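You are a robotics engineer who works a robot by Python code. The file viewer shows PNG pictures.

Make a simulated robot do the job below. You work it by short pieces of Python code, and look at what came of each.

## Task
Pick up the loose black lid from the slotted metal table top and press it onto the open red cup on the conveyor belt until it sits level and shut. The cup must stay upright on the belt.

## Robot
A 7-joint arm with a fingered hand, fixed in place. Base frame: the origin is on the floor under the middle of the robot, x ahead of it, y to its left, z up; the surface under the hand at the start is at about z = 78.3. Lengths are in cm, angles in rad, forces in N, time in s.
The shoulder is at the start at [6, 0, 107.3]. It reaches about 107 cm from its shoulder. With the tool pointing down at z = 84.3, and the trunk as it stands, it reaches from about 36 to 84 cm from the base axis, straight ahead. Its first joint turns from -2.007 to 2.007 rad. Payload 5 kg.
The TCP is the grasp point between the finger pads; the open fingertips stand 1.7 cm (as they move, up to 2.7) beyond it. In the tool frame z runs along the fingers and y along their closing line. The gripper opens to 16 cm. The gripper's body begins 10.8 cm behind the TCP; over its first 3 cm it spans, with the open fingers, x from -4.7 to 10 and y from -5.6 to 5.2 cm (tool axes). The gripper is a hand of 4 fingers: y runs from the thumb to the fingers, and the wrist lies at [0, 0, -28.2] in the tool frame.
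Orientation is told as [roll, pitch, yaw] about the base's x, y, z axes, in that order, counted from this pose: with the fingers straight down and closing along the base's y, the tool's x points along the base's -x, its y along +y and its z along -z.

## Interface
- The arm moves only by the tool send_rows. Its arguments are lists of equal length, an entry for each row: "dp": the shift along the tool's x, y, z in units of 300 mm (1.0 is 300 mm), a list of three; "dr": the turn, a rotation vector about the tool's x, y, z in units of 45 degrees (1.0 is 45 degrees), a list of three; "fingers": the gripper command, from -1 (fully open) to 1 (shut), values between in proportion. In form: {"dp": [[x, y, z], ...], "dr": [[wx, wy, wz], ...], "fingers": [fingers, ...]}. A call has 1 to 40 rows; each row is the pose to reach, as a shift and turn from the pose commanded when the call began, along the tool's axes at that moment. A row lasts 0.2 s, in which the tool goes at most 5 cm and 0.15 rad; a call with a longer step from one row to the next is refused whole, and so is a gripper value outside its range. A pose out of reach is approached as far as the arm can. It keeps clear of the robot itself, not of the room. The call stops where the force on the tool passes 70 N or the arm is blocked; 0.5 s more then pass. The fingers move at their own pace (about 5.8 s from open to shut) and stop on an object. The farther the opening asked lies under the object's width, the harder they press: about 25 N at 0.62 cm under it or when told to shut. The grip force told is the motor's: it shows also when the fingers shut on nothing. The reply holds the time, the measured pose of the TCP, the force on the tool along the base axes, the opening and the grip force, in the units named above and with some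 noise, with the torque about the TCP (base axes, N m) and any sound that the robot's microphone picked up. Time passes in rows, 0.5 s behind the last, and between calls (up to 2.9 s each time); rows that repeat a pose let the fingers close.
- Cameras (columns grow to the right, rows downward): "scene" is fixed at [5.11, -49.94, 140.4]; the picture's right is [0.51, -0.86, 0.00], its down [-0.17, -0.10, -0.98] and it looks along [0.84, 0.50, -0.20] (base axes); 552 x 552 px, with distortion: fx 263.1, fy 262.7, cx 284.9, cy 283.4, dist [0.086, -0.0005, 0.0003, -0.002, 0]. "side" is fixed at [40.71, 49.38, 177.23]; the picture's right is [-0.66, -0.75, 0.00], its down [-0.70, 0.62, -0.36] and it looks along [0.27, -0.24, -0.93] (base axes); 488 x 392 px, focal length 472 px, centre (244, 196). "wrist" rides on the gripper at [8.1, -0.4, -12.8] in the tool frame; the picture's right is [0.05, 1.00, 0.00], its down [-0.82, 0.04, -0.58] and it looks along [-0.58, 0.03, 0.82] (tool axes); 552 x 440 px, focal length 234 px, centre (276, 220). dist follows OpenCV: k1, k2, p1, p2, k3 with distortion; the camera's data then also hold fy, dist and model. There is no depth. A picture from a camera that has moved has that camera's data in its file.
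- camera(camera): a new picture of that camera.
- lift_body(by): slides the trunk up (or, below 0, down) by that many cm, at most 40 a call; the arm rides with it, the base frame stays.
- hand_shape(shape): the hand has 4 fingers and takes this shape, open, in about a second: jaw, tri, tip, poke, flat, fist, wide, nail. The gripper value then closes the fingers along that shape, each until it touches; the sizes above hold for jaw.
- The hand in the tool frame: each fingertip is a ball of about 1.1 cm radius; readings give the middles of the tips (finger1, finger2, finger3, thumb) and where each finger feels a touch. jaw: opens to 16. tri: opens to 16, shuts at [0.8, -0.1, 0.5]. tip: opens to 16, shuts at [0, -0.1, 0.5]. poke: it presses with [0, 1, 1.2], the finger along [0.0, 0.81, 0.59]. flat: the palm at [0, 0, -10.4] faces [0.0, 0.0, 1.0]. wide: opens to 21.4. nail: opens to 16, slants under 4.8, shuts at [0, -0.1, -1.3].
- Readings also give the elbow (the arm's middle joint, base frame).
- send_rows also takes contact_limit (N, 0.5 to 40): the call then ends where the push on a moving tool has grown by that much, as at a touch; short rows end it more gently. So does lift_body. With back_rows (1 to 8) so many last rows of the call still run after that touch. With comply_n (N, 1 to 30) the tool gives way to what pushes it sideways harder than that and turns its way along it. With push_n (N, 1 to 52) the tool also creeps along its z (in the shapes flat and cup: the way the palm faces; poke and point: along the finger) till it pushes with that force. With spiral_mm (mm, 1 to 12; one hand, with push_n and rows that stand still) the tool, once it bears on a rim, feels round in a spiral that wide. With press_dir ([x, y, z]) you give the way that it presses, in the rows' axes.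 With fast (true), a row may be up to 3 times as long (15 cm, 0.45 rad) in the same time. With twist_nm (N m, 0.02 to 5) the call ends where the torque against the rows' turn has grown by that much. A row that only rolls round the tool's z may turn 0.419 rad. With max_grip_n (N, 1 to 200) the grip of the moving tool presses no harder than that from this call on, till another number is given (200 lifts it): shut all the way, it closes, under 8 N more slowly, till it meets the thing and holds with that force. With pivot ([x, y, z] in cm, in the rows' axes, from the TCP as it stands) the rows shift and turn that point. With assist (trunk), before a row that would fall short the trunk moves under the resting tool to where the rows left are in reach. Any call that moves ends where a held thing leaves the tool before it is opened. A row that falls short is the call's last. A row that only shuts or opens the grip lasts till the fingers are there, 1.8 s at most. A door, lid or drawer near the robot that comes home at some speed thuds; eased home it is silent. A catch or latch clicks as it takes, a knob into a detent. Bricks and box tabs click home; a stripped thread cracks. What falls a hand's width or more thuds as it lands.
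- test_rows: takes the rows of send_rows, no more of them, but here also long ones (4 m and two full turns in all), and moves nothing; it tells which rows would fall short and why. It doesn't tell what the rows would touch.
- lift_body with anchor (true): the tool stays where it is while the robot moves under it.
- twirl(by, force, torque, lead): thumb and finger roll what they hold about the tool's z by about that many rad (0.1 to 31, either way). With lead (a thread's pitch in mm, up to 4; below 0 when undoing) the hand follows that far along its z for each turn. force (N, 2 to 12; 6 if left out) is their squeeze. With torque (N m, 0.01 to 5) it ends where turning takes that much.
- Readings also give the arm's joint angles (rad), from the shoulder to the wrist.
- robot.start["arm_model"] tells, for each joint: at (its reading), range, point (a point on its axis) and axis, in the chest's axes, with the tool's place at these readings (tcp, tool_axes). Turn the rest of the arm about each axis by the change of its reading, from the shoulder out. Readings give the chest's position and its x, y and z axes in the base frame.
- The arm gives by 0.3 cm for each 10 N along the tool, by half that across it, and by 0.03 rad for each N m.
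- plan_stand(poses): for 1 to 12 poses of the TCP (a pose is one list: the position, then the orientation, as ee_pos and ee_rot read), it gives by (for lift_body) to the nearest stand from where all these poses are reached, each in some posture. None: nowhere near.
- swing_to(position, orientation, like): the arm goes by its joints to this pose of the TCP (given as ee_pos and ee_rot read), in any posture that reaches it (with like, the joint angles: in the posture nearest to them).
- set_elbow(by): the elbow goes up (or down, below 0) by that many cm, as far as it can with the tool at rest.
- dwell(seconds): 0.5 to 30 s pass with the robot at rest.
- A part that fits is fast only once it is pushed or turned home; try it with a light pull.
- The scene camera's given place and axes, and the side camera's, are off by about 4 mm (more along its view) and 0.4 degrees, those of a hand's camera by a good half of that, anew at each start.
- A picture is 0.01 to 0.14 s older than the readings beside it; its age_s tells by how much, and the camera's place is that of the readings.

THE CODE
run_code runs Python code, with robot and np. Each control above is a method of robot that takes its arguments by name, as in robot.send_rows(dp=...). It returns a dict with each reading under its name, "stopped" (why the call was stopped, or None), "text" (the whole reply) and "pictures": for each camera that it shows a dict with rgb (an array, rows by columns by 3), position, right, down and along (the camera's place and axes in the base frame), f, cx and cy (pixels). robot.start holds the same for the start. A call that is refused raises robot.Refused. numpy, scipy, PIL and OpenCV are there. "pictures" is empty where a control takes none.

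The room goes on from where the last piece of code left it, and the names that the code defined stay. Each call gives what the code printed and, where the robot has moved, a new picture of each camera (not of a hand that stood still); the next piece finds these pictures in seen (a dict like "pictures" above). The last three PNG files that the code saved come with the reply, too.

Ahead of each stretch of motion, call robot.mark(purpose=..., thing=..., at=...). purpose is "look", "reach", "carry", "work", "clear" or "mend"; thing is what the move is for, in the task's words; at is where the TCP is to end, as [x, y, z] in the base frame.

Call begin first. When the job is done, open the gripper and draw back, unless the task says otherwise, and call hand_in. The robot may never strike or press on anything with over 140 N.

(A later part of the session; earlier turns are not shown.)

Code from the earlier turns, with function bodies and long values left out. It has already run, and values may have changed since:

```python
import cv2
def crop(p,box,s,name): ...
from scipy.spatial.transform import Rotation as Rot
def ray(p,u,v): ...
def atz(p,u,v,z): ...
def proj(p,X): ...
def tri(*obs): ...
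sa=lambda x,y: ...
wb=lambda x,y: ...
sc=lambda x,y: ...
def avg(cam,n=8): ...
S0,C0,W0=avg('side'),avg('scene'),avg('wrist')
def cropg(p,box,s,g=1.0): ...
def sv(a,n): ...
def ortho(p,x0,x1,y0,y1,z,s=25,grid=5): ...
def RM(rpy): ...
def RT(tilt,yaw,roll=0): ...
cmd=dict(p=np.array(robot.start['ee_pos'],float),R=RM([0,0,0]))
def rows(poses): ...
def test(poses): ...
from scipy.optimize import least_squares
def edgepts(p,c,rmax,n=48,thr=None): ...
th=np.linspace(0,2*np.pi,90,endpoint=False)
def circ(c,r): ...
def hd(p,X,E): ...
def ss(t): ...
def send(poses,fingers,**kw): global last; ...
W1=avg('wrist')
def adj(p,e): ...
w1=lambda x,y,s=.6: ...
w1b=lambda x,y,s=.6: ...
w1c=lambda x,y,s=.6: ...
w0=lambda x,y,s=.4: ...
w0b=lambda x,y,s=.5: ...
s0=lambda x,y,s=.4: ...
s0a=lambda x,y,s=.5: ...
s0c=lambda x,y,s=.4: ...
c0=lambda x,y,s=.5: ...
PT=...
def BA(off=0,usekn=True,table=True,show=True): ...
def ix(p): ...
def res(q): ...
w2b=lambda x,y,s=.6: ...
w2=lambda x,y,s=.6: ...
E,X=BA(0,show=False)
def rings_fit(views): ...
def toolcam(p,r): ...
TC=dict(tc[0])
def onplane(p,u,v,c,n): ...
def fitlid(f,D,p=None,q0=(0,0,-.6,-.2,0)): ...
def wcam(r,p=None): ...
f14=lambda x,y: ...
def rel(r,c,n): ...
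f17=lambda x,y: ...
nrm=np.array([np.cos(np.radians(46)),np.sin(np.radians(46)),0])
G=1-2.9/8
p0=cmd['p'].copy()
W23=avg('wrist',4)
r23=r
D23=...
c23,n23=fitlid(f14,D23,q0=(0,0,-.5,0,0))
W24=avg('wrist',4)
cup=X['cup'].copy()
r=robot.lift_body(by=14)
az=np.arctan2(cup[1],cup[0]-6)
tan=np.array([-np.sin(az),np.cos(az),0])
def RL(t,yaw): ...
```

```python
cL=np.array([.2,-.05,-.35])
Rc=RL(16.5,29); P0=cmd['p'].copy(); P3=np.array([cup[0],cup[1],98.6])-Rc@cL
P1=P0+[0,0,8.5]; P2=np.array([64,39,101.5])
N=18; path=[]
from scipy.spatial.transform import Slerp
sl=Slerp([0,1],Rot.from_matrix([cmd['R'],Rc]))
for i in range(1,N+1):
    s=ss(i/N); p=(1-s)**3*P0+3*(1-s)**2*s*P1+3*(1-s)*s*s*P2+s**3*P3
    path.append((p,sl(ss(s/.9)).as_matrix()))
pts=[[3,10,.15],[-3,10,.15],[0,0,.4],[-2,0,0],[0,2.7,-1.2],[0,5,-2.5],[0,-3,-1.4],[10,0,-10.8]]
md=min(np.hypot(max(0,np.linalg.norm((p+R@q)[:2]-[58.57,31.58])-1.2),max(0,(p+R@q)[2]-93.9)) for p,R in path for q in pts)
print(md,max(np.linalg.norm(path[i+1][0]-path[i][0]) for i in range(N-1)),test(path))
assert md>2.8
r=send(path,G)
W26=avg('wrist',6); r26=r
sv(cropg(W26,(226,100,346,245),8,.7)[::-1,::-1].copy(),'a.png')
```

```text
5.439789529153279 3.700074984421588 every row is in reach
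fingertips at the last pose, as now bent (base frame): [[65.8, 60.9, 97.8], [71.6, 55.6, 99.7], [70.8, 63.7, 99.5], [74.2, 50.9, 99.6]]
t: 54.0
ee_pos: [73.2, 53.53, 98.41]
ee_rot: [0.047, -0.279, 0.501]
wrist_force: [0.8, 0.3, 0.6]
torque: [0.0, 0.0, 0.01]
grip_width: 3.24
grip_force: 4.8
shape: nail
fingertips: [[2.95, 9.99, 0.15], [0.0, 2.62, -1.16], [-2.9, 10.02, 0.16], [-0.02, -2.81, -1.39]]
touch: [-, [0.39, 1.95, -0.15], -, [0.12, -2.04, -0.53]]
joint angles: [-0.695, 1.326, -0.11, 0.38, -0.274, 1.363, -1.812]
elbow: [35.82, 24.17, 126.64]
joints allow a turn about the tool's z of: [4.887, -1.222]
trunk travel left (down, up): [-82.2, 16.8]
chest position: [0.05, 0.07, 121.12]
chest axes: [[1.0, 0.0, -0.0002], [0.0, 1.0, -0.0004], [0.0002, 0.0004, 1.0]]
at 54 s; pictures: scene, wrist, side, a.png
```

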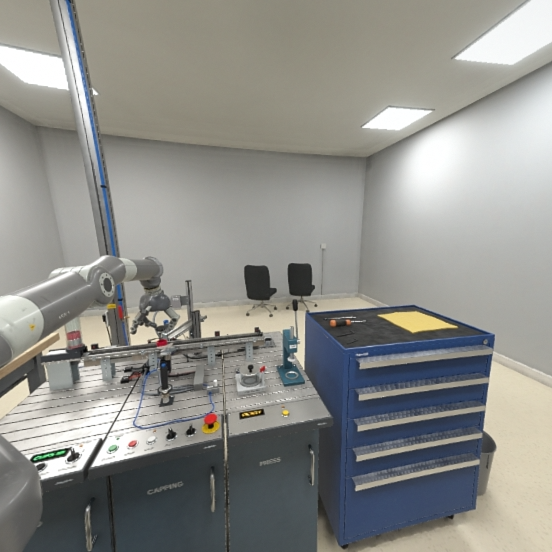

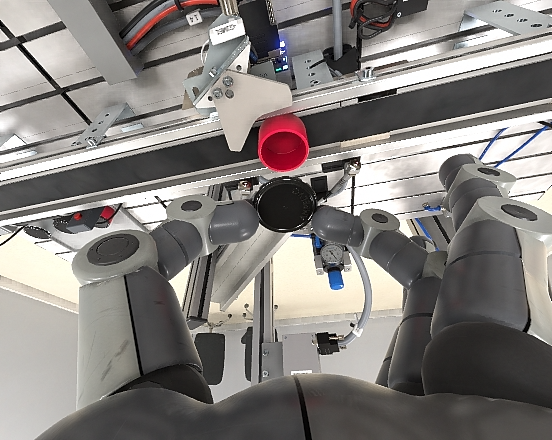

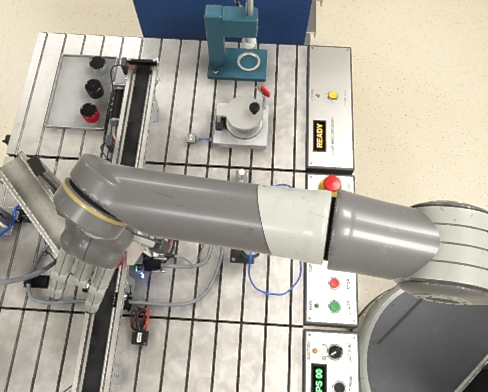

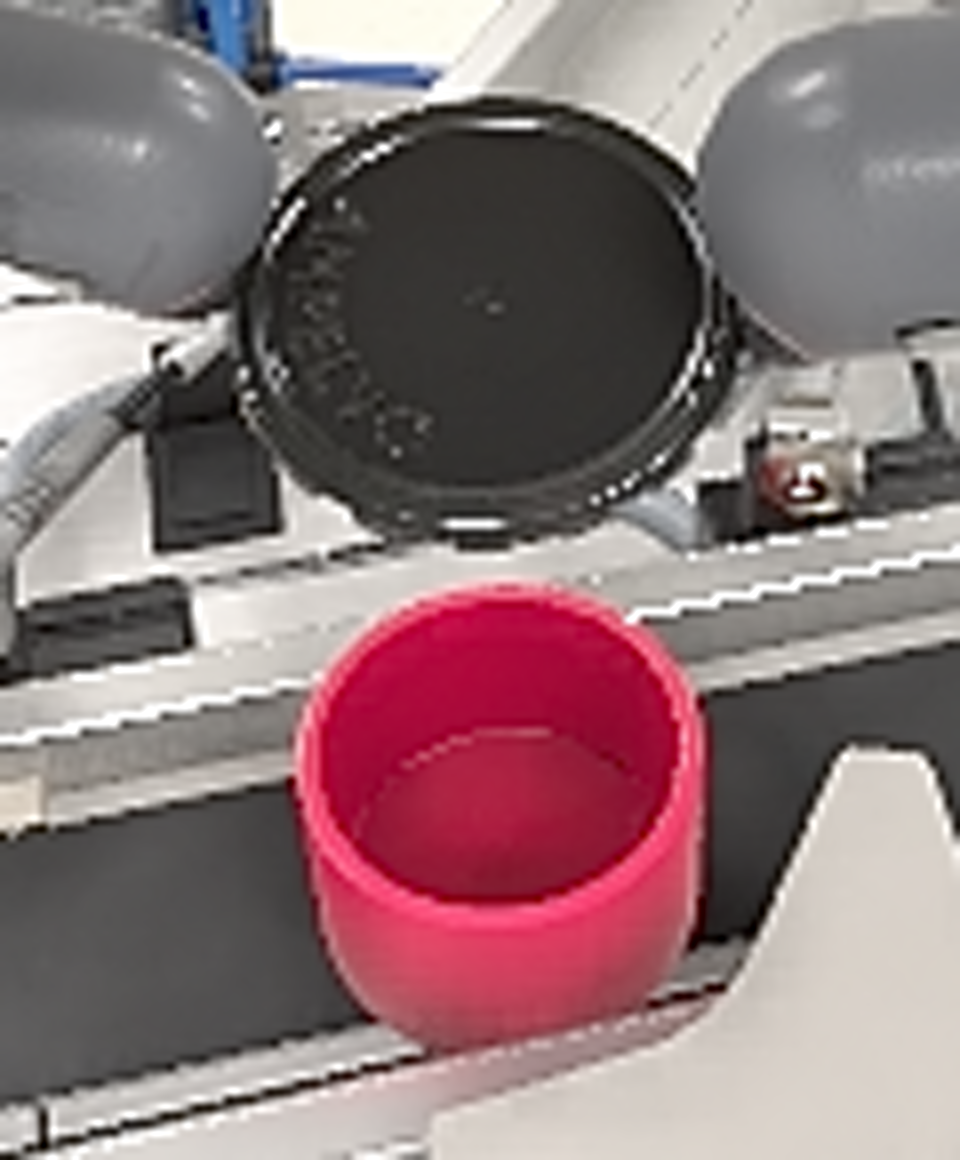

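```python
sv(cropg(W26,(251,108,316,178),16,.9)[::-1,::-1].copy(),'a.png')
sv(cropg(W26,(236,175,336,245),14,.4)[::-1,::-1].copy(),'b.png')
sv(cropg(W26,(170,100,400,320),5,.9)[::-1,::-1].copy(),'c.png')
```

```text
at 54 s; pictures: a.png, b.png, c.png
```

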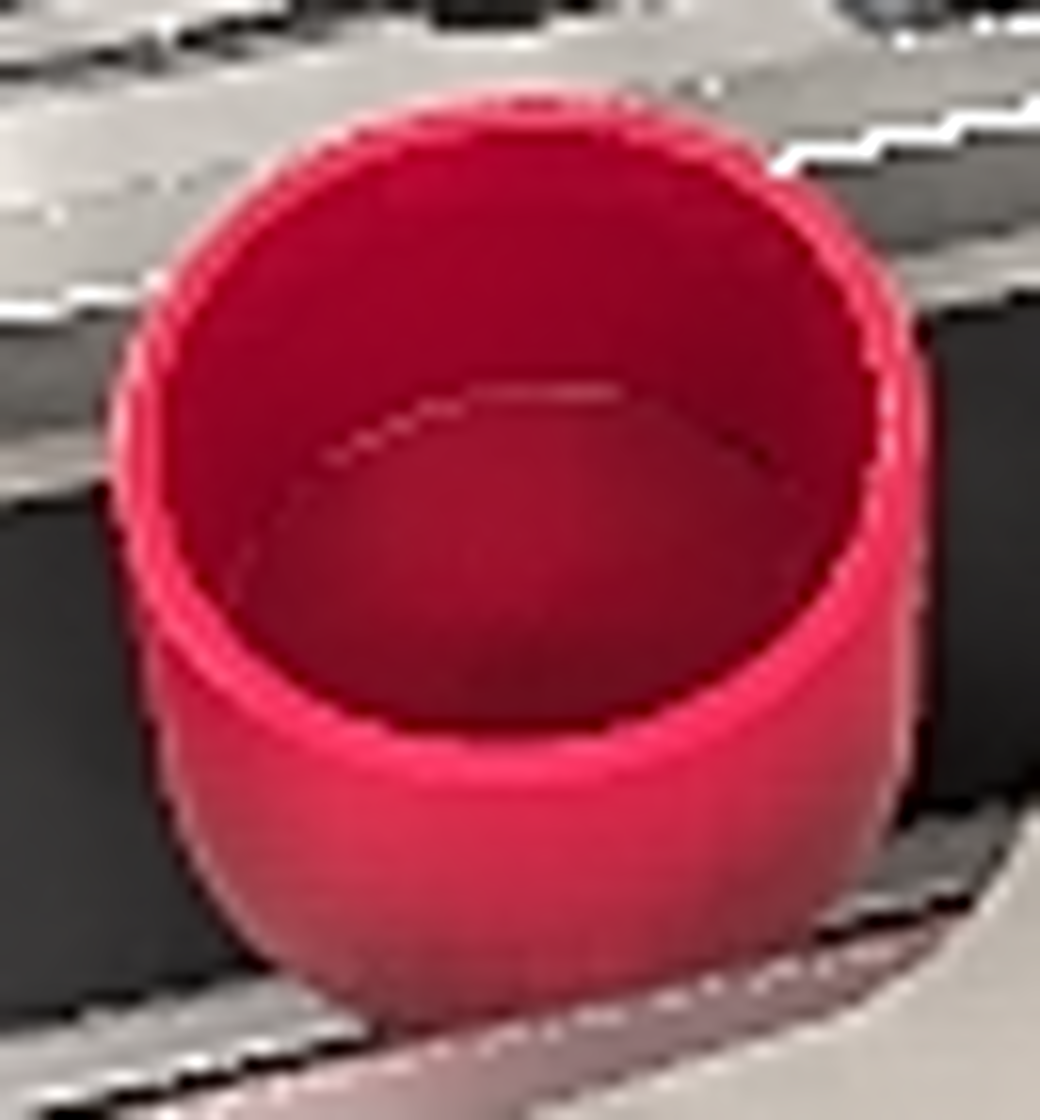

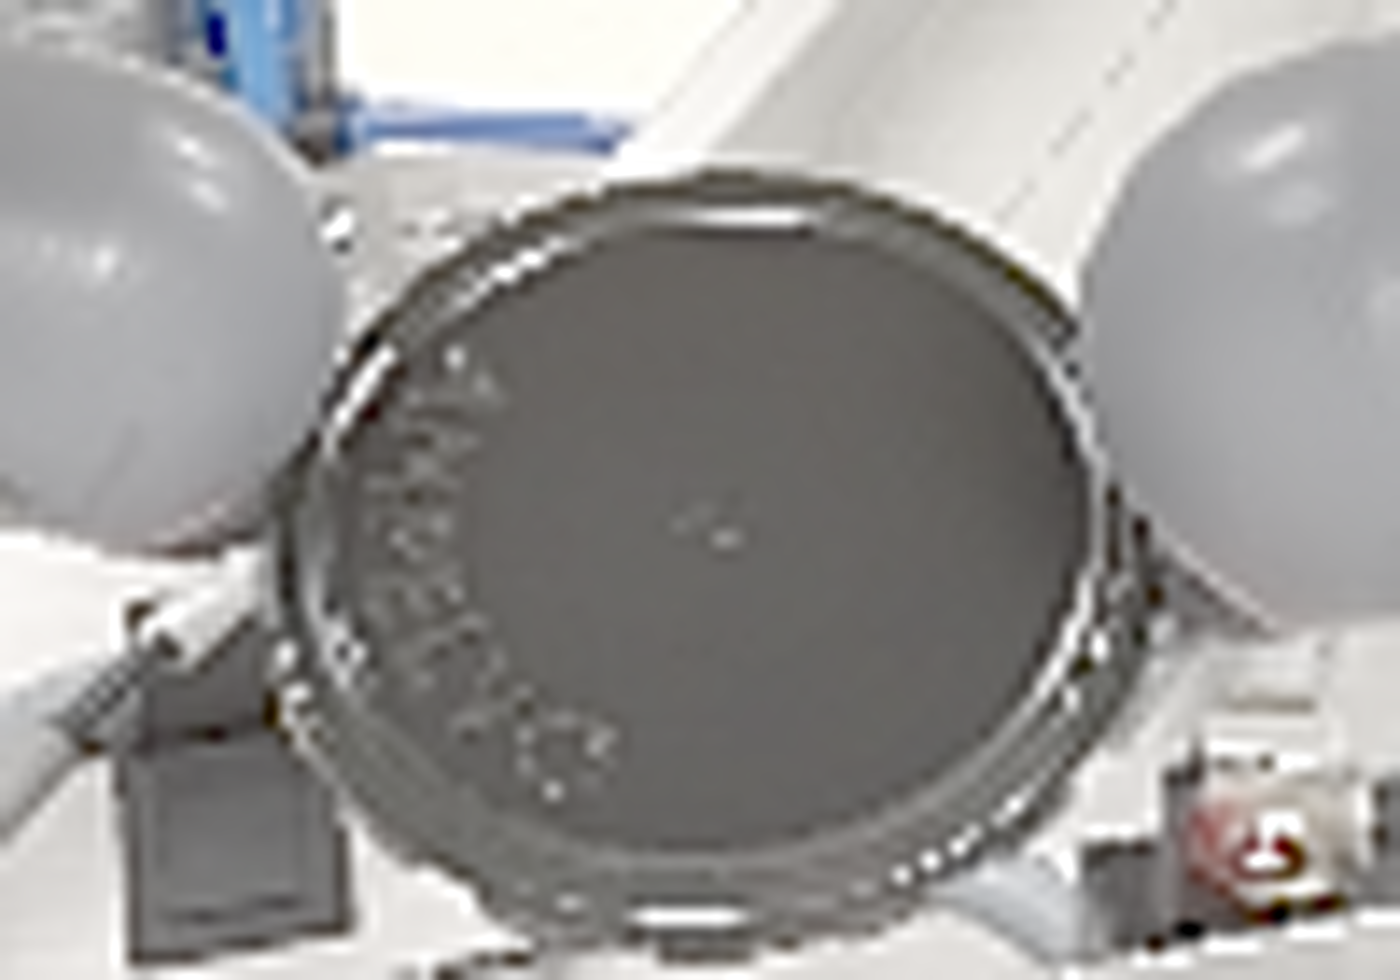

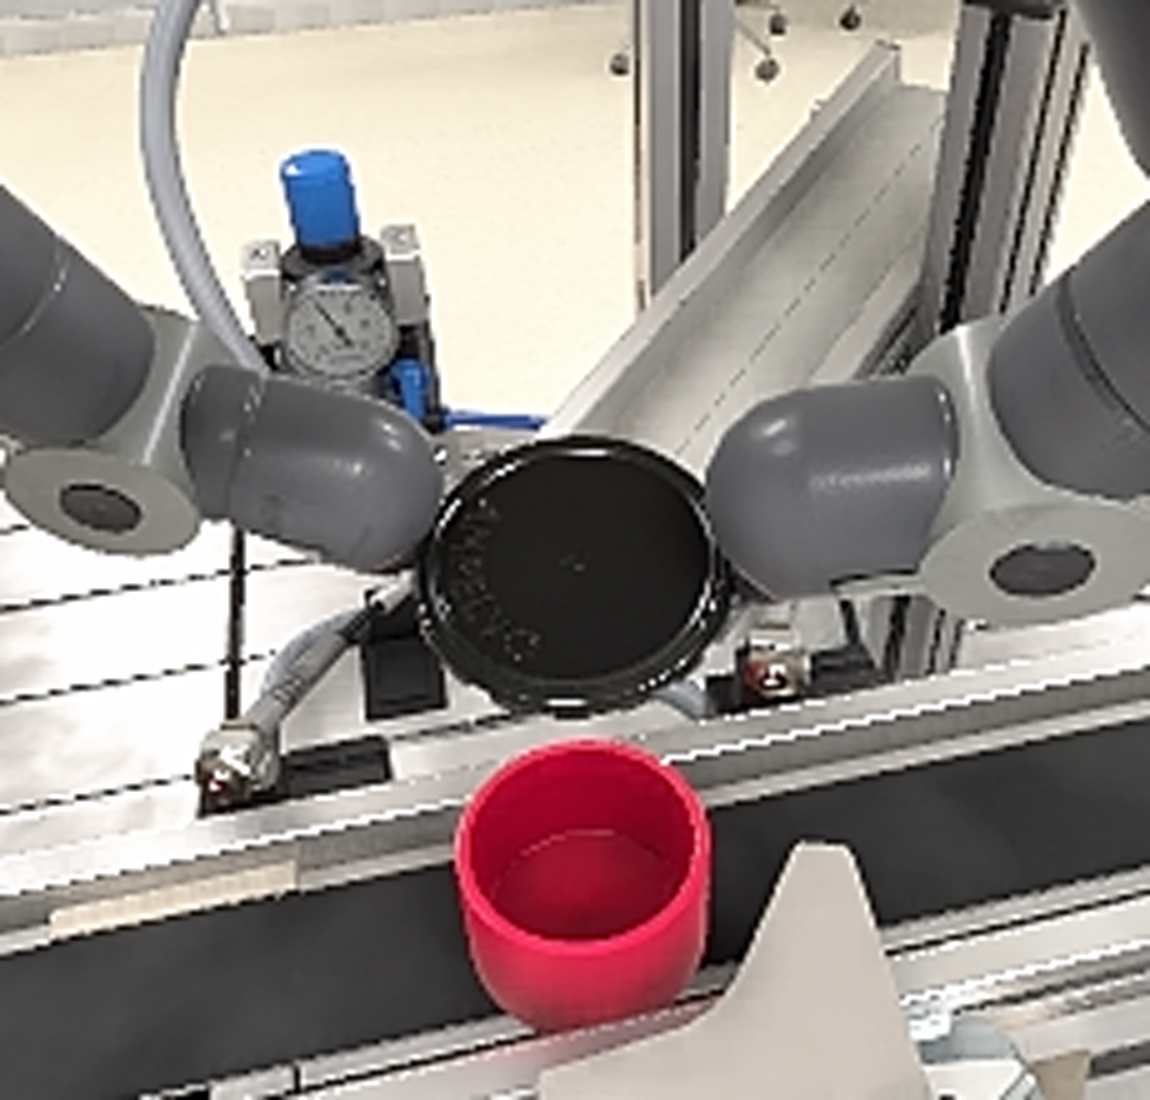

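```python
fc=lambda x,y:(316-x/16,178-y/16)
K26=dict(inner=[(160,440),(178,530),(240,630),(340,710),(430,738),(520,743),(620,720),(740,660),(830,560),(872,450),(868,350),(810,240),(720,172),(620,135),(530,127),(400,145),(280,210),(190,320)],
 outer=[(112,440),(130,345),(190,245),(290,160),(400,108),(530,90),(650,105),(750,148),(850,235),(905,330),(922,420),(520,790),(370,770),(700,735)],
 sil=[(130,560),(152,700),(175,820),(215,900),(275,975),(340,1020),(925,560),(918,700),(900,800),(870,860),(820,925)])
def fitcup(r,f,K,z=None,ro=None):
    p=wcam(r)
    def res(q):
        zz=q[2] if z is None else z; R=q[4] if ro is None else ro
        o=[np.linalg.norm(atz(p,*f(x,y),zz)[:2]-q[:2])-q[3] for x,y in K['inner']]+[np.linalg.norm(atz(p,*f(x,y),zz)[:2]-q[:2])-R for x,y in K['outer']]
        o+=list(.08*hd(p,np.vstack([circ([q[0],q[1],zz],R),circ([q[0],q[1],zz-q[5]],R)]),np.array([f(*a) for a in K['sil']])))
        return np.array(o+[1e-3*(q[2]-zz),1e-3*(q[4]-R)])
    s=least_squares(res,[72.8,53.4,92.4,1.8,2,2.5]); print('xyz, ri, ro, h',s.x.round(3),s.fun.std().round(3)); return s.x
for z in (92.2,92.4,92.6): fitcup(r26,fc,K26,z=z)
k26=fitcup(r26,fc,K26,ro=2.0)
D26=dict(dot=[(707,521)],inner=[(315,570),(350,680),(450,795),(570,848),(700,862),(850,830),(970,755),(1060,640),(1100,520),(1050,370),(840,228),(750,217),(590,235),(520,265),(335,440),(375,370)],
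 top=[(268,560),(283,655),(295,705),(572,903),(690,915),(900,878),(932,858),(1015,805),(1150,600),(370,325),(500,220),(730,168),(900,200),(1050,295)],fb=[(700,963),(410,868),(820,950),(1075,790),(520,930)])
c26,n26=fitlid(f14,D26,q0=(0,0,-.5,0,0))
Rm=RM(r26['ee_rot']); pm=np.array(r26['ee_pos']); print(pm+Rm@c26,Rm@n26,cmd['p'])
for n_,(u,v) in dict(sens1=(400-235/5,320-760/5),sens2=(400-775/5,320-665/5)).items(): print(n_,X[n_].round(2),tri((wcam(r26),u,v),(adj(S0,E[0]),*PT[n_][0][1:3]),(adj(W1,E[2]),*PT[n_][1][1:3])))
print('gate tip',tri((wcam(r26),400-825/5,320-843/5),(adj(S0,E[0]),80+437/12,220+188/12)))
```

```text
xyz, ri, ro, h [73.244 53.748 92.2    1.812  2.052  2.588] 0.017
xyz, ri, ro, h [73.131 53.661 92.4    1.79   2.026  2.556] 0.017
xyz, ri, ro, h [73.018 53.575 92.6    1.767  2.001  2.524] 0.017
xyz, ri, ro, h [73.012 53.571 92.61   1.766  2.     2.522] 0.017
c [ 0.17 -0.03 -0.26] n [-0.015  0.047 -0.999] sd [0.035 0.009 0.061 0.012 0.012] rms 0.03
[73.01400789 53.37582942 98.61112165] [-0.22935985 -0.12524053  0.96525068] [73.06375796 53.63219486 98.32279204]
sens1 [71.17 59.89 91.86] (array([71.28, 59.93, 91.93]), [0.27, 0.14, 0.14])
sens2 [78.31 52.87 91.88] (array([78.33, 52.86, 91.93]), [0.13, 0.03, 0.16])
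gate tip (array([75.48, 50.52, 91.68]), [0.08, 0.08])
at 54 s; pictures: none, as the robot has not moved
```

```python
nw=Rm@n26; dl=nw[:2]/np.linalg.norm(nw[:2])   # towards the low side
tgt=np.array([*(k26[:2]+.12*dl),k26[2]+1.0])
d=tgt+[0,0,1.6]-(pm+Rm@c26); print(d)
p0=cmd['p'].copy(); N=6
robot.mark(purpose="carry",thing="loose black lid",at=(pm+d-[0,0,1.6]).round(1).tolist())
r=send([(p0+d*np.array([ss(i/N/.6),ss(i/N/.6),ss(i/N)]),cmd['R']) for i in range(1,N+1)],G)
W27=avg('wrist',6); r27=r
sv(cropg(W27,(246,140,326,240),12,.7)[::-1,::-1].copy(),'a.png')
```

```text
[-0.10699414  0.13719147 -3.40127478]
t: 55.5
ee_pos: [72.99, 53.72, 95.03]
ee_rot: [0.048, -0.281, 0.499]
wrist_force: [-0.3, -0.8, 0.1]
torque: [0.03, 0.01, -0.02]
grip_width: 3.24
grip_force: 4.9
shape: nail
fingertips: [[2.95, 9.99, 0.15], [0.0, 2.62, -1.16], [-2.9, 10.02, 0.16], [-0.02, -2.81, -1.39]]
touch: [-, [0.32, 2.01, -0.18], -, [0.14, -1.99, -0.46]]
joint angles: [-0.696, 1.365, -0.099, 0.387, -0.262, 1.306, -1.787]
elbow: [35.65, 24.53, 125.02]
joints allow a turn about the tool's z of: [4.887, -1.222]
trunk travel left (down, up): [-82.2, 16.8]
chest position: [0.01, 0.04, 121.12]
chest axes: [[1.0, 0.0, 0.0001], [0.0, 1.0, -0.0002], [-0.0001, 0.0002, 1.0]]
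at 56 s; pictures: scene, wrist, side, a.png
```

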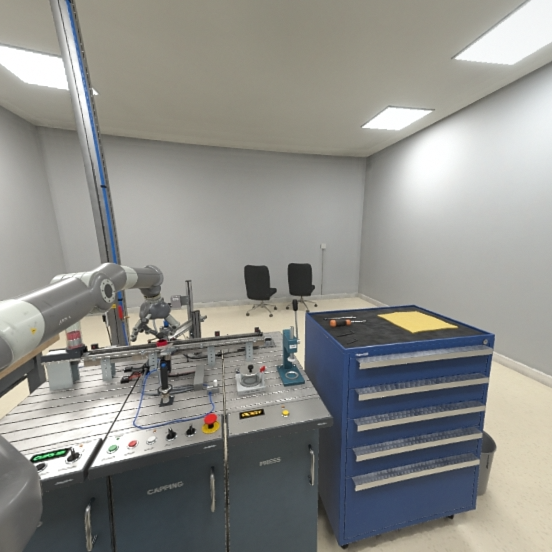

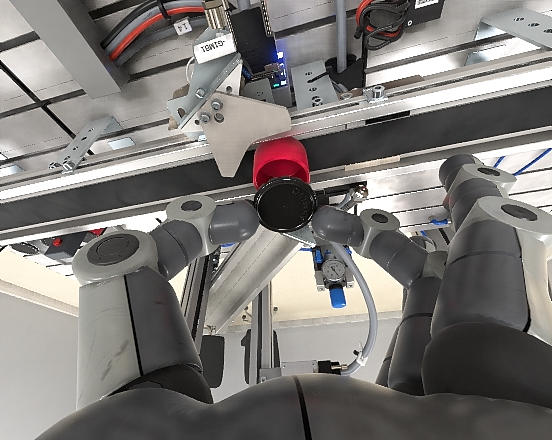

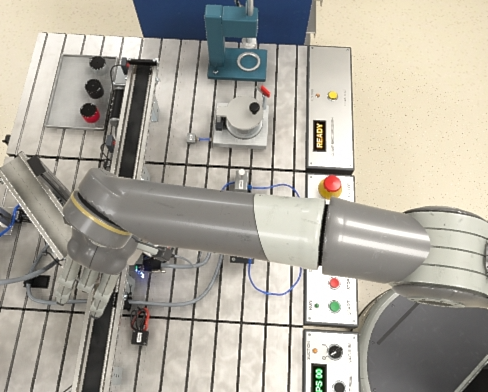

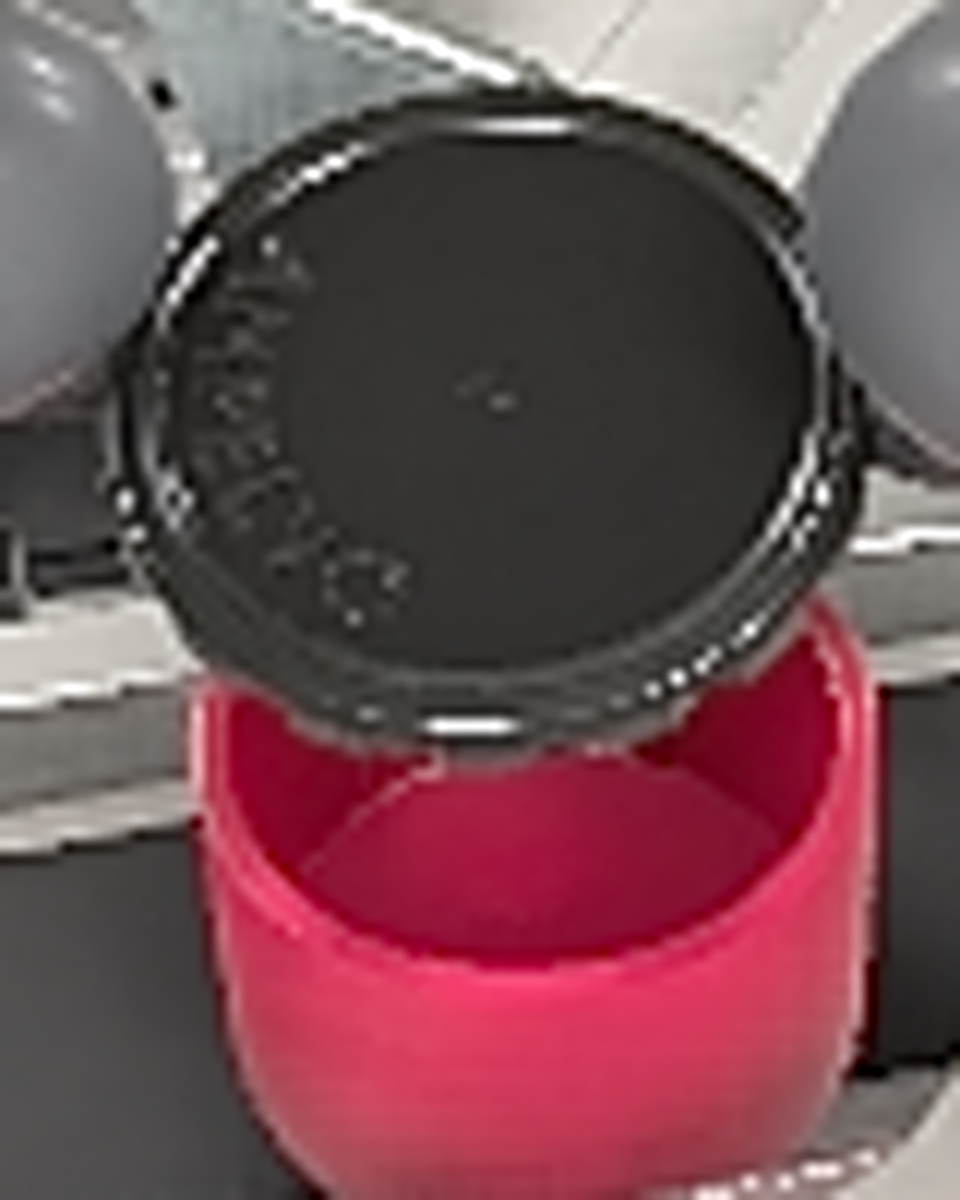

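```python
f27=lambda x,y:(326-x/12,240-y/12)
K27=dict(inner=[(228,720),(236,780),(270,850),(320,900),(400,947),(530,968),(650,948),(750,890),(810,815),(835,740),(832,680)],
 outer=[(192,720),(197,780),(878,700),(870,650),(835,595)],
 sil=[(205,880),(222,1000),(240,1090),(280,1170),(878,800),(872,920),(860,1020),(830,1100),(790,1160)])
for z in (92.2,92.4,92.6): fitcup(r27,f27,K27,z=z)
k27=fitcup(r27,f27,K27,ro=2.0)
Rm=RM(r27['ee_rot']); pm=np.array(r27['ee_pos']); print(pm+Rm@c26,Rm@n26)
# lid silhouette, same method as the cup
silL=np.array([(105,430),(112,500),(135,570),(185,650),(235,688),(480,768),(690,715),(800,620),(850,520),(868,440),(790,195),(700,130),(600,95),(430,92),(330,122),(240,178)])
EL=np.array([f27(*a) for a in silL])
def ring3(c,n,r):
    a=np.cross(n,[0,1,0]); a/=np.linalg.norm(a); b=np.cross(n,a); return c+r*(np.outer(np.cos(th),a)+np.outer(np.sin(th),b))
s=least_squares(lambda q:hd(TC,np.vstack([ring3(q-.1*n26,n26,2.0),ring3(q-.45*n26,n26,2.0)]),EL),c26); print(s.x.round(2),s.fun.round(1),pm+Rm@s.x)
```

```text
xyz, ri, ro, h [73.178 53.667 92.2    1.813  2.076  2.551] 0.031
xyz, ri, ro, h [73.032 53.562 92.4    1.784  2.043  2.511] 0.03
xyz, ri, ro, h [72.886 53.457 92.6    1.756  2.01   2.471] 0.03
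xyz, ri, ro, h [72.837 53.422 92.667  1.746  2.     2.456] 0.03
[72.80348212 53.56578845 95.23060266] [-0.23082597 -0.12658309  0.96472592]
[ 0.23 -0.04 -0.37] [-0.2  0.   0.2  0.3 -0.3  0.1  0.3  0.  -0.4 -0.2  0.2  0.1  0.1  0.1
  0.  -0.3] [72.73613705 53.5139192  95.31734543]
at 56 s; pictures: none, as the robot has not moved
```

```python
cLid=np.array([.22,-.04,-.35])
p0=cmd['p'].copy(); d=np.array([.11,-.08,-1.55]); N=5
r=send([(p0+d*np.array([ss(i/N/.5),ss(i/N/.5),ss(i/N)]),cmd['R']) for i in range(1,N+1)],G,contact_limit=1.5)
W28=avg('wrist',6); r28=r; C28=avg('scene',8)
sv(cropg(W28,(246,145,326,240),12,.7)[::-1,::-1].copy(),'a.png')
sv(cropg(C28,(135,318,190,362),20,.8),'b.png')
```

```text
t: 57.0
ee_pos: [73.27, 53.71, 93.34]
ee_rot: [0.046, -0.279, 0.502]
wrist_force: [0.6, -0.1, -0.5]
torque: [-0.02, 0.01, -0.02]
grip_width: 3.24
grip_force: 5.1
shape: nail
fingertips: [[2.95, 9.99, 0.15], [0.0, 2.62, -1.16], [-2.9, 10.02, 0.16], [-0.02, -2.81, -1.39]]
touch: [-, [0.31, 2.02, -0.23], -, [-0.02, -1.93, -0.48]]
joint angles: [-0.693, 1.384, -0.094, 0.393, -0.255, 1.276, -1.778]
elbow: [36.1, 24.36, 124.53]
joints allow a turn about the tool's z of: [4.887, -1.222]
trunk travel left (down, up): [-82.2, 16.8]
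chest position: [0.05, 0.06, 121.12]
chest axes: [[1.0, 0.0, -0.0002], [0.0, 1.0, -0.0004], [0.0002, 0.0004, 1.0]]
at 57 s; pictures: scene, wrist, side, a.png, b.png
```

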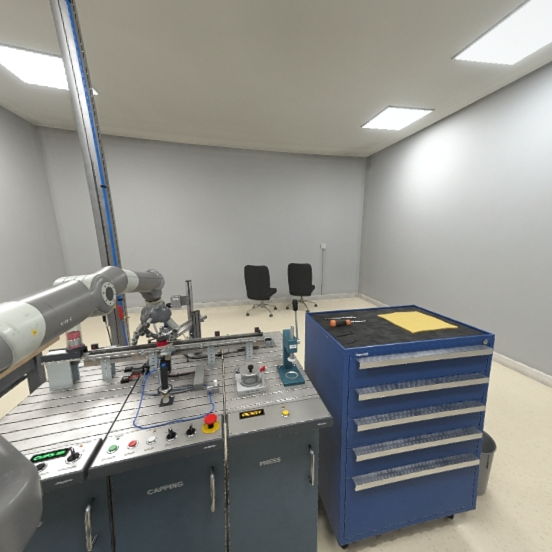

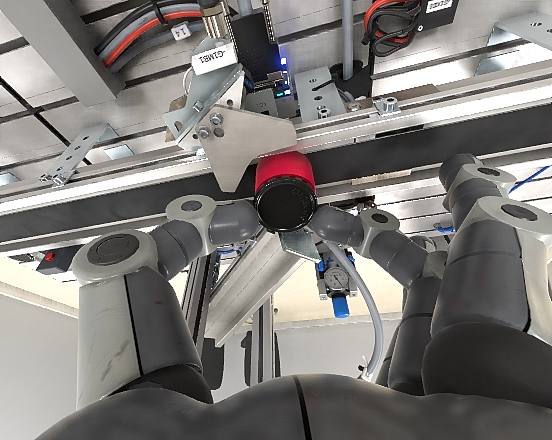

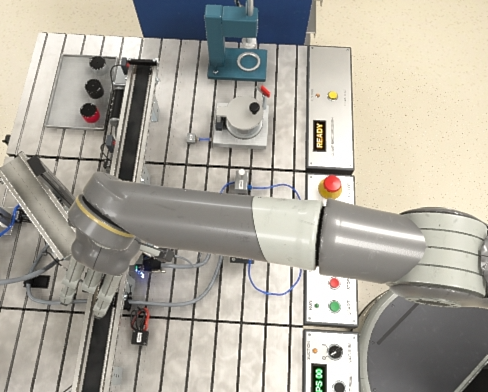

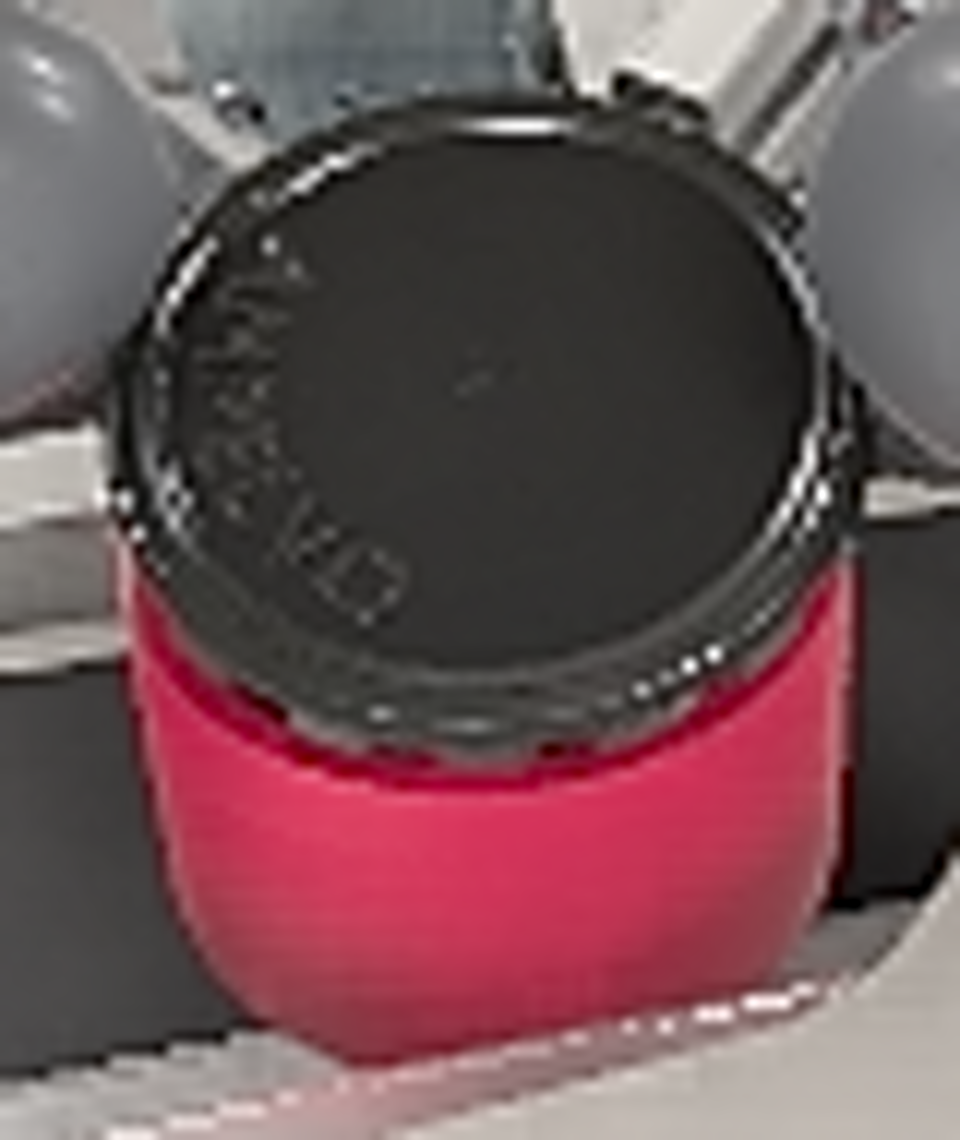

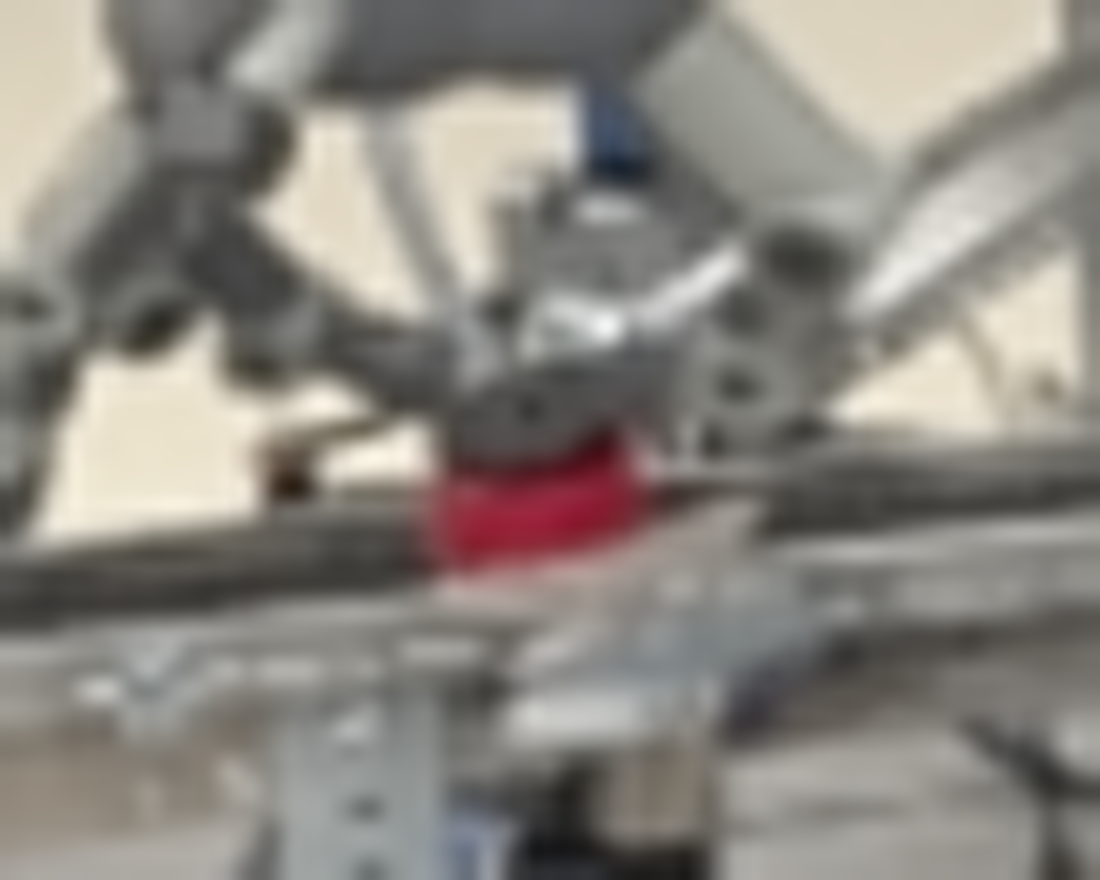

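```python
K28=dict(inner=[(150,620),(185,675),(240,722),(310,762),(400,787),(480,795),(560,786),(640,760),(720,715),(790,655),(830,590)],
 outer=[],
 sil=[(113,560),(124,650),(140,760),(160,860),(190,950),(235,1010),(290,1050),(862,570),(856,660),(848,770),(838,860),(805,930),(770,975)])
for z in (92.3,92.4,92.5,92.6): fitcup(r28,f27,K28,z=z)
Rm=RM(r28['ee_rot']); pm=np.array(r28['ee_pos']); print(pm+Rm@cLid,Rm@n26,cmd['p'])
im=cropg(C28,(135,318,190,362),20,.8); Ca=adj(C0,E[1])
for R3,col in ((circ([72.96,53.51,92.5],2),(0,255,0)),(ring3(pm+Rm@cLid,Rm@n26,2),(255,255,0))):
    for u,v in proj(Ca,R3): cv2.circle(im,(int((u-135)*20),int((v-318)*20)),1,col,-1)
sv(im,'a.png')
```

```text
xyz, ri, ro, h [73.19  53.704 92.3    1.907  2.067  2.333] 0.025
xyz, ri, ro, h [73.108 53.643 92.4    1.89   2.048  2.311] 0.025
xyz, ri, ro, h [73.026 53.581 92.5    1.872  2.029  2.289] 0.025
xyz, ri, ro, h [72.944 53.52  92.6    1.854  2.01   2.268] 0.025
[73.02760932 53.5130103  93.61375504] [-0.22971543 -0.12459319  0.96524989] [73.06676382 53.68938632 93.37151726]
at 57 s; pictures: a.png
```

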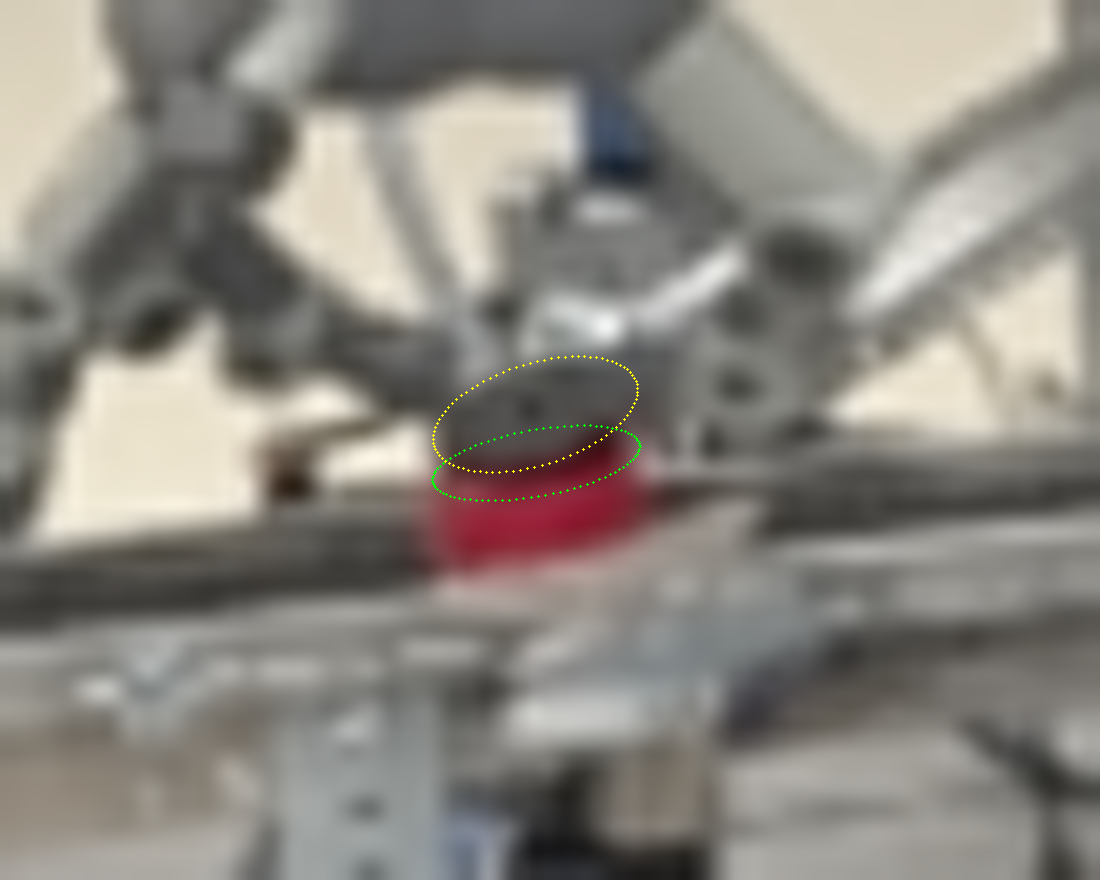

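```python
def fitcup2(r,f,K,z=92.5,ri=1.775,h=2.5,R=2.025):
    p=wcam(r)
    def res(q):
        o=[np.linalg.norm(atz(p,*f(x,y),z)[:2]-q)-ri for x,y in K['inner']]
        return np.array(o+list(.07*hd(p,np.vstack([circ([*q,z],R),circ([*q,z-h],R-.04)]),np.array([f(*a) for a in K['sil']]))))
    s=least_squares(res,[73,53.5]); print(s.x.round(3),s.fun.std().round(3)); return s.x
fitcup2(r28,f27,K28)
p0=cmd['p'].copy(); d=np.array([-.13,-.03,-.13])
r=send([(p0+d*.5,cmd['R']),(p0+d,cmd['R'])],G,contact_limit=1.5)
W29=avg('wrist',6); r29=r
sv(cropg(W29,(246,145,326,240),12,.7)[::-1,::-1].copy(),'a.png')
```

```text
[72.96 53.53] 0.054
t: 57.8
ee_pos: [72.99, 53.64, 93.38]
ee_rot: [0.047, -0.282, 0.503]
wrist_force: [0.8, 0.7, 0.6]
torque: [-0.01, -0.02, -0.01]
grip_width: 3.24
grip_force: 5.4
shape: nail
fingertips: [[2.95, 9.99, 0.15], [0.0, 2.62, -1.16], [-2.9, 10.02, 0.16], [-0.02, -2.81, -1.39]]
touch: [-, [0.34, 2.01, -0.28], -, [0.11, -2.05, -0.49]]
joint angles: [-0.695, 1.368, -0.093, 0.424, -0.251, 1.253, -1.772]
elbow: [36.01, 24.34, 124.91]
joints allow a turn about the tool's z of: [4.887, -1.222]
trunk travel left (down, up): [-82.2, 16.8]
chest position: [0.03, 0.07, 121.12]
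chest axes: [[1.0, 0.0, -0.0001], [0.0, 1.0, -0.0004], [0.0001, 0.0004, 1.0]]
at 58 s; pictures: scene, wrist, side, a.png
```

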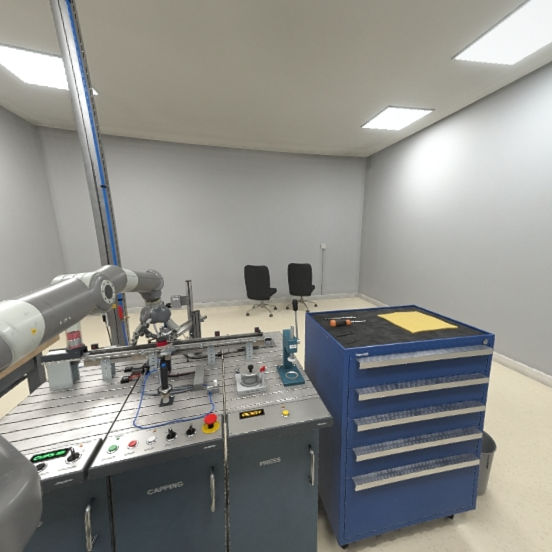

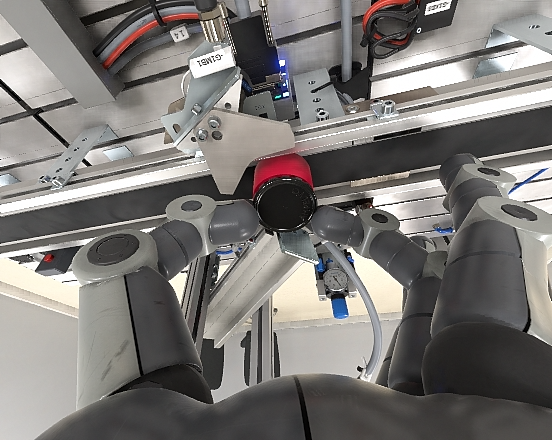

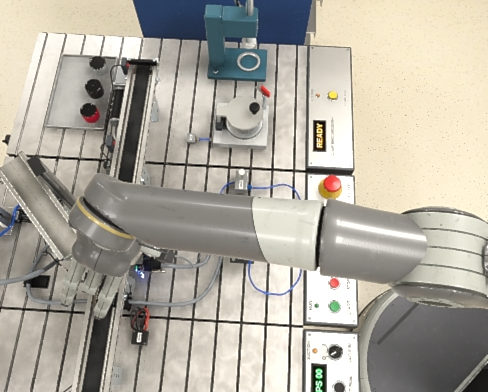

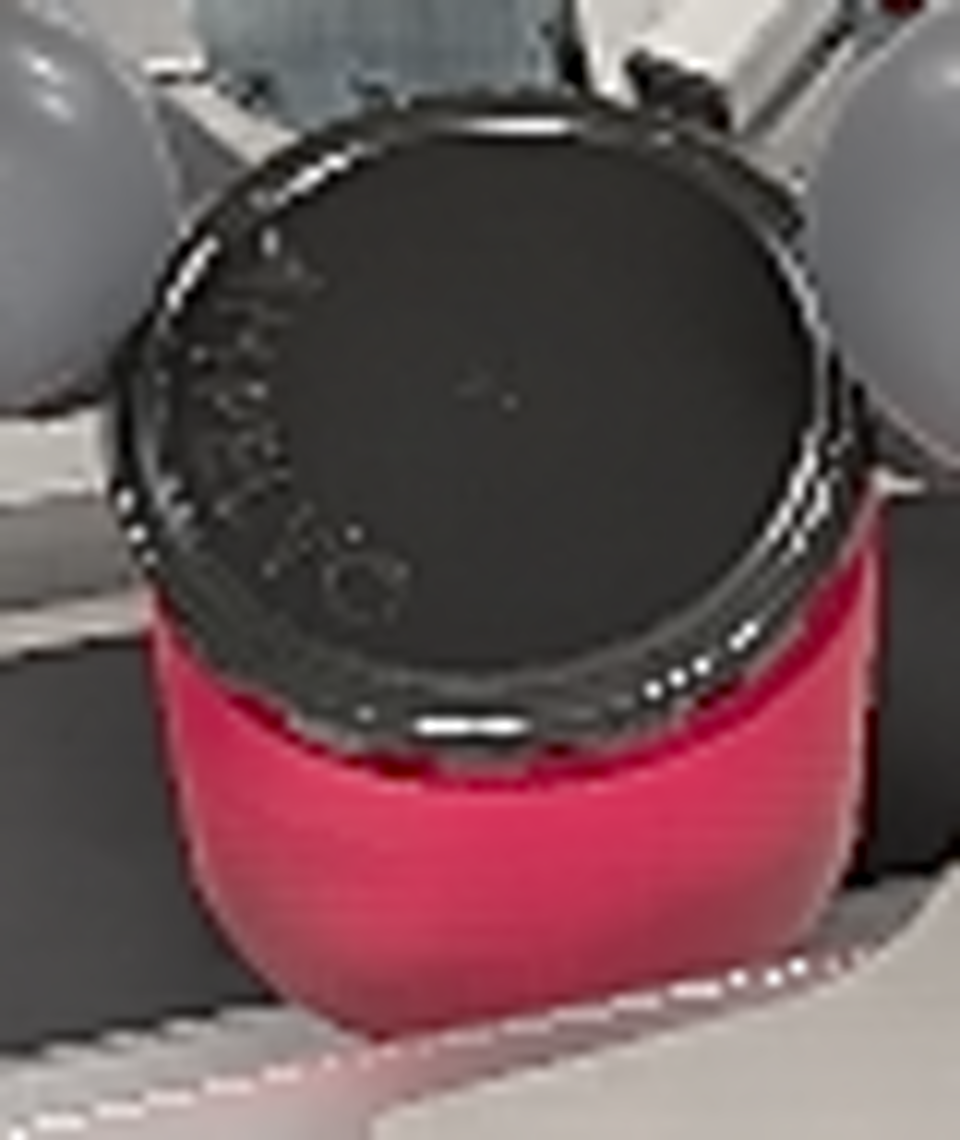

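```python
def red(w,box,s):
    a=w['f32'][box[1]:box[3],box[0]:box[2],0]; a=np.clip((a-60)*1.5,0,255)
    return np.repeat(np.clip(cv2.resize(a,None,fx=s,fy=s,interpolation=cv2.INTER_CUBIC),0,255).astype(np.uint8)[::-1,::-1,None],3,2)
sv(np.vstack([red(w,(246,145,326,205),12) for w in (W28,W29)]),'a.png')
for w in (W27,W28,W29):
    print(w['f32'][150:186,284:287,0].mean(1).round().astype(int))
def cupsil(w,v0,v1):
    a=w['f32']; m=a[...,0]-.5*(a[...,1]+a[...,2]); out=[]
    for v in range(v0,v1):
        row=m[v,240:330]; i=np.where(row>45)[0]
        if len(i)<5: continue
        l,h=i[0],i[-1]
        out.append((240+l-(row[l]-45)/(row[l]-row[l-1])+.5,v+.5)); out.append((240+h+(row[h]-45)/(row[h]-row[h+1])+.5,v+.5))
    return np.array(out)
for w,r_,v0,v1 in ((W26,r26,122,160),(W27,r27,147,182),(W28,r28,160,188),(W29,r29,162,188)):
    P_=cupsil(w,v0,v1); p=wcam(r_)
    s=least_squares(lambda q:hd(p,np.vstack([circ([q[0],q[1],92.5],q[2]),circ([q[0],q[1],90.08],q[2])]),P_),[73,53.5,2.]); print(s.x.round(3),s.fun.std().round(2),(np.array(r_['ee_pos'])+RM(r_['ee_rot'])@cLid).round(2))
```

```text
[201 201 208 212 216 221 234 242 238 164 116 114 114 121 131 135 137 138
 139 140 140 140 140 139 130 117  85  45  28 255  29  32  41  55  20  25]
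[125 168 120  94 116 125 130 141 151 160 169 177 181 186 188 191 194 194
 195 197 199 200 204 198 135 113  87  52  31  74  33  38  33  55  26  23]
[105 118 117 147 122  93 112 121 128 133 147 156 159 169 172 178 180 185
 187 191 196 198 202 205 138 123  78  42  19 218  23  32  59  42  20  25]
[73.145 53.661  2.077] 0.29 [72.96 53.33 98.68]
[73.08  53.589  2.062] 0.26 [72.75 53.52 95.3 ]
[73.245 53.751  2.062] 0.17 [73.03 53.51 93.61]
[73.261 53.743  2.098] 0.19 [72.75 53.44 93.65]
at 58 s; pictures: a.png
```

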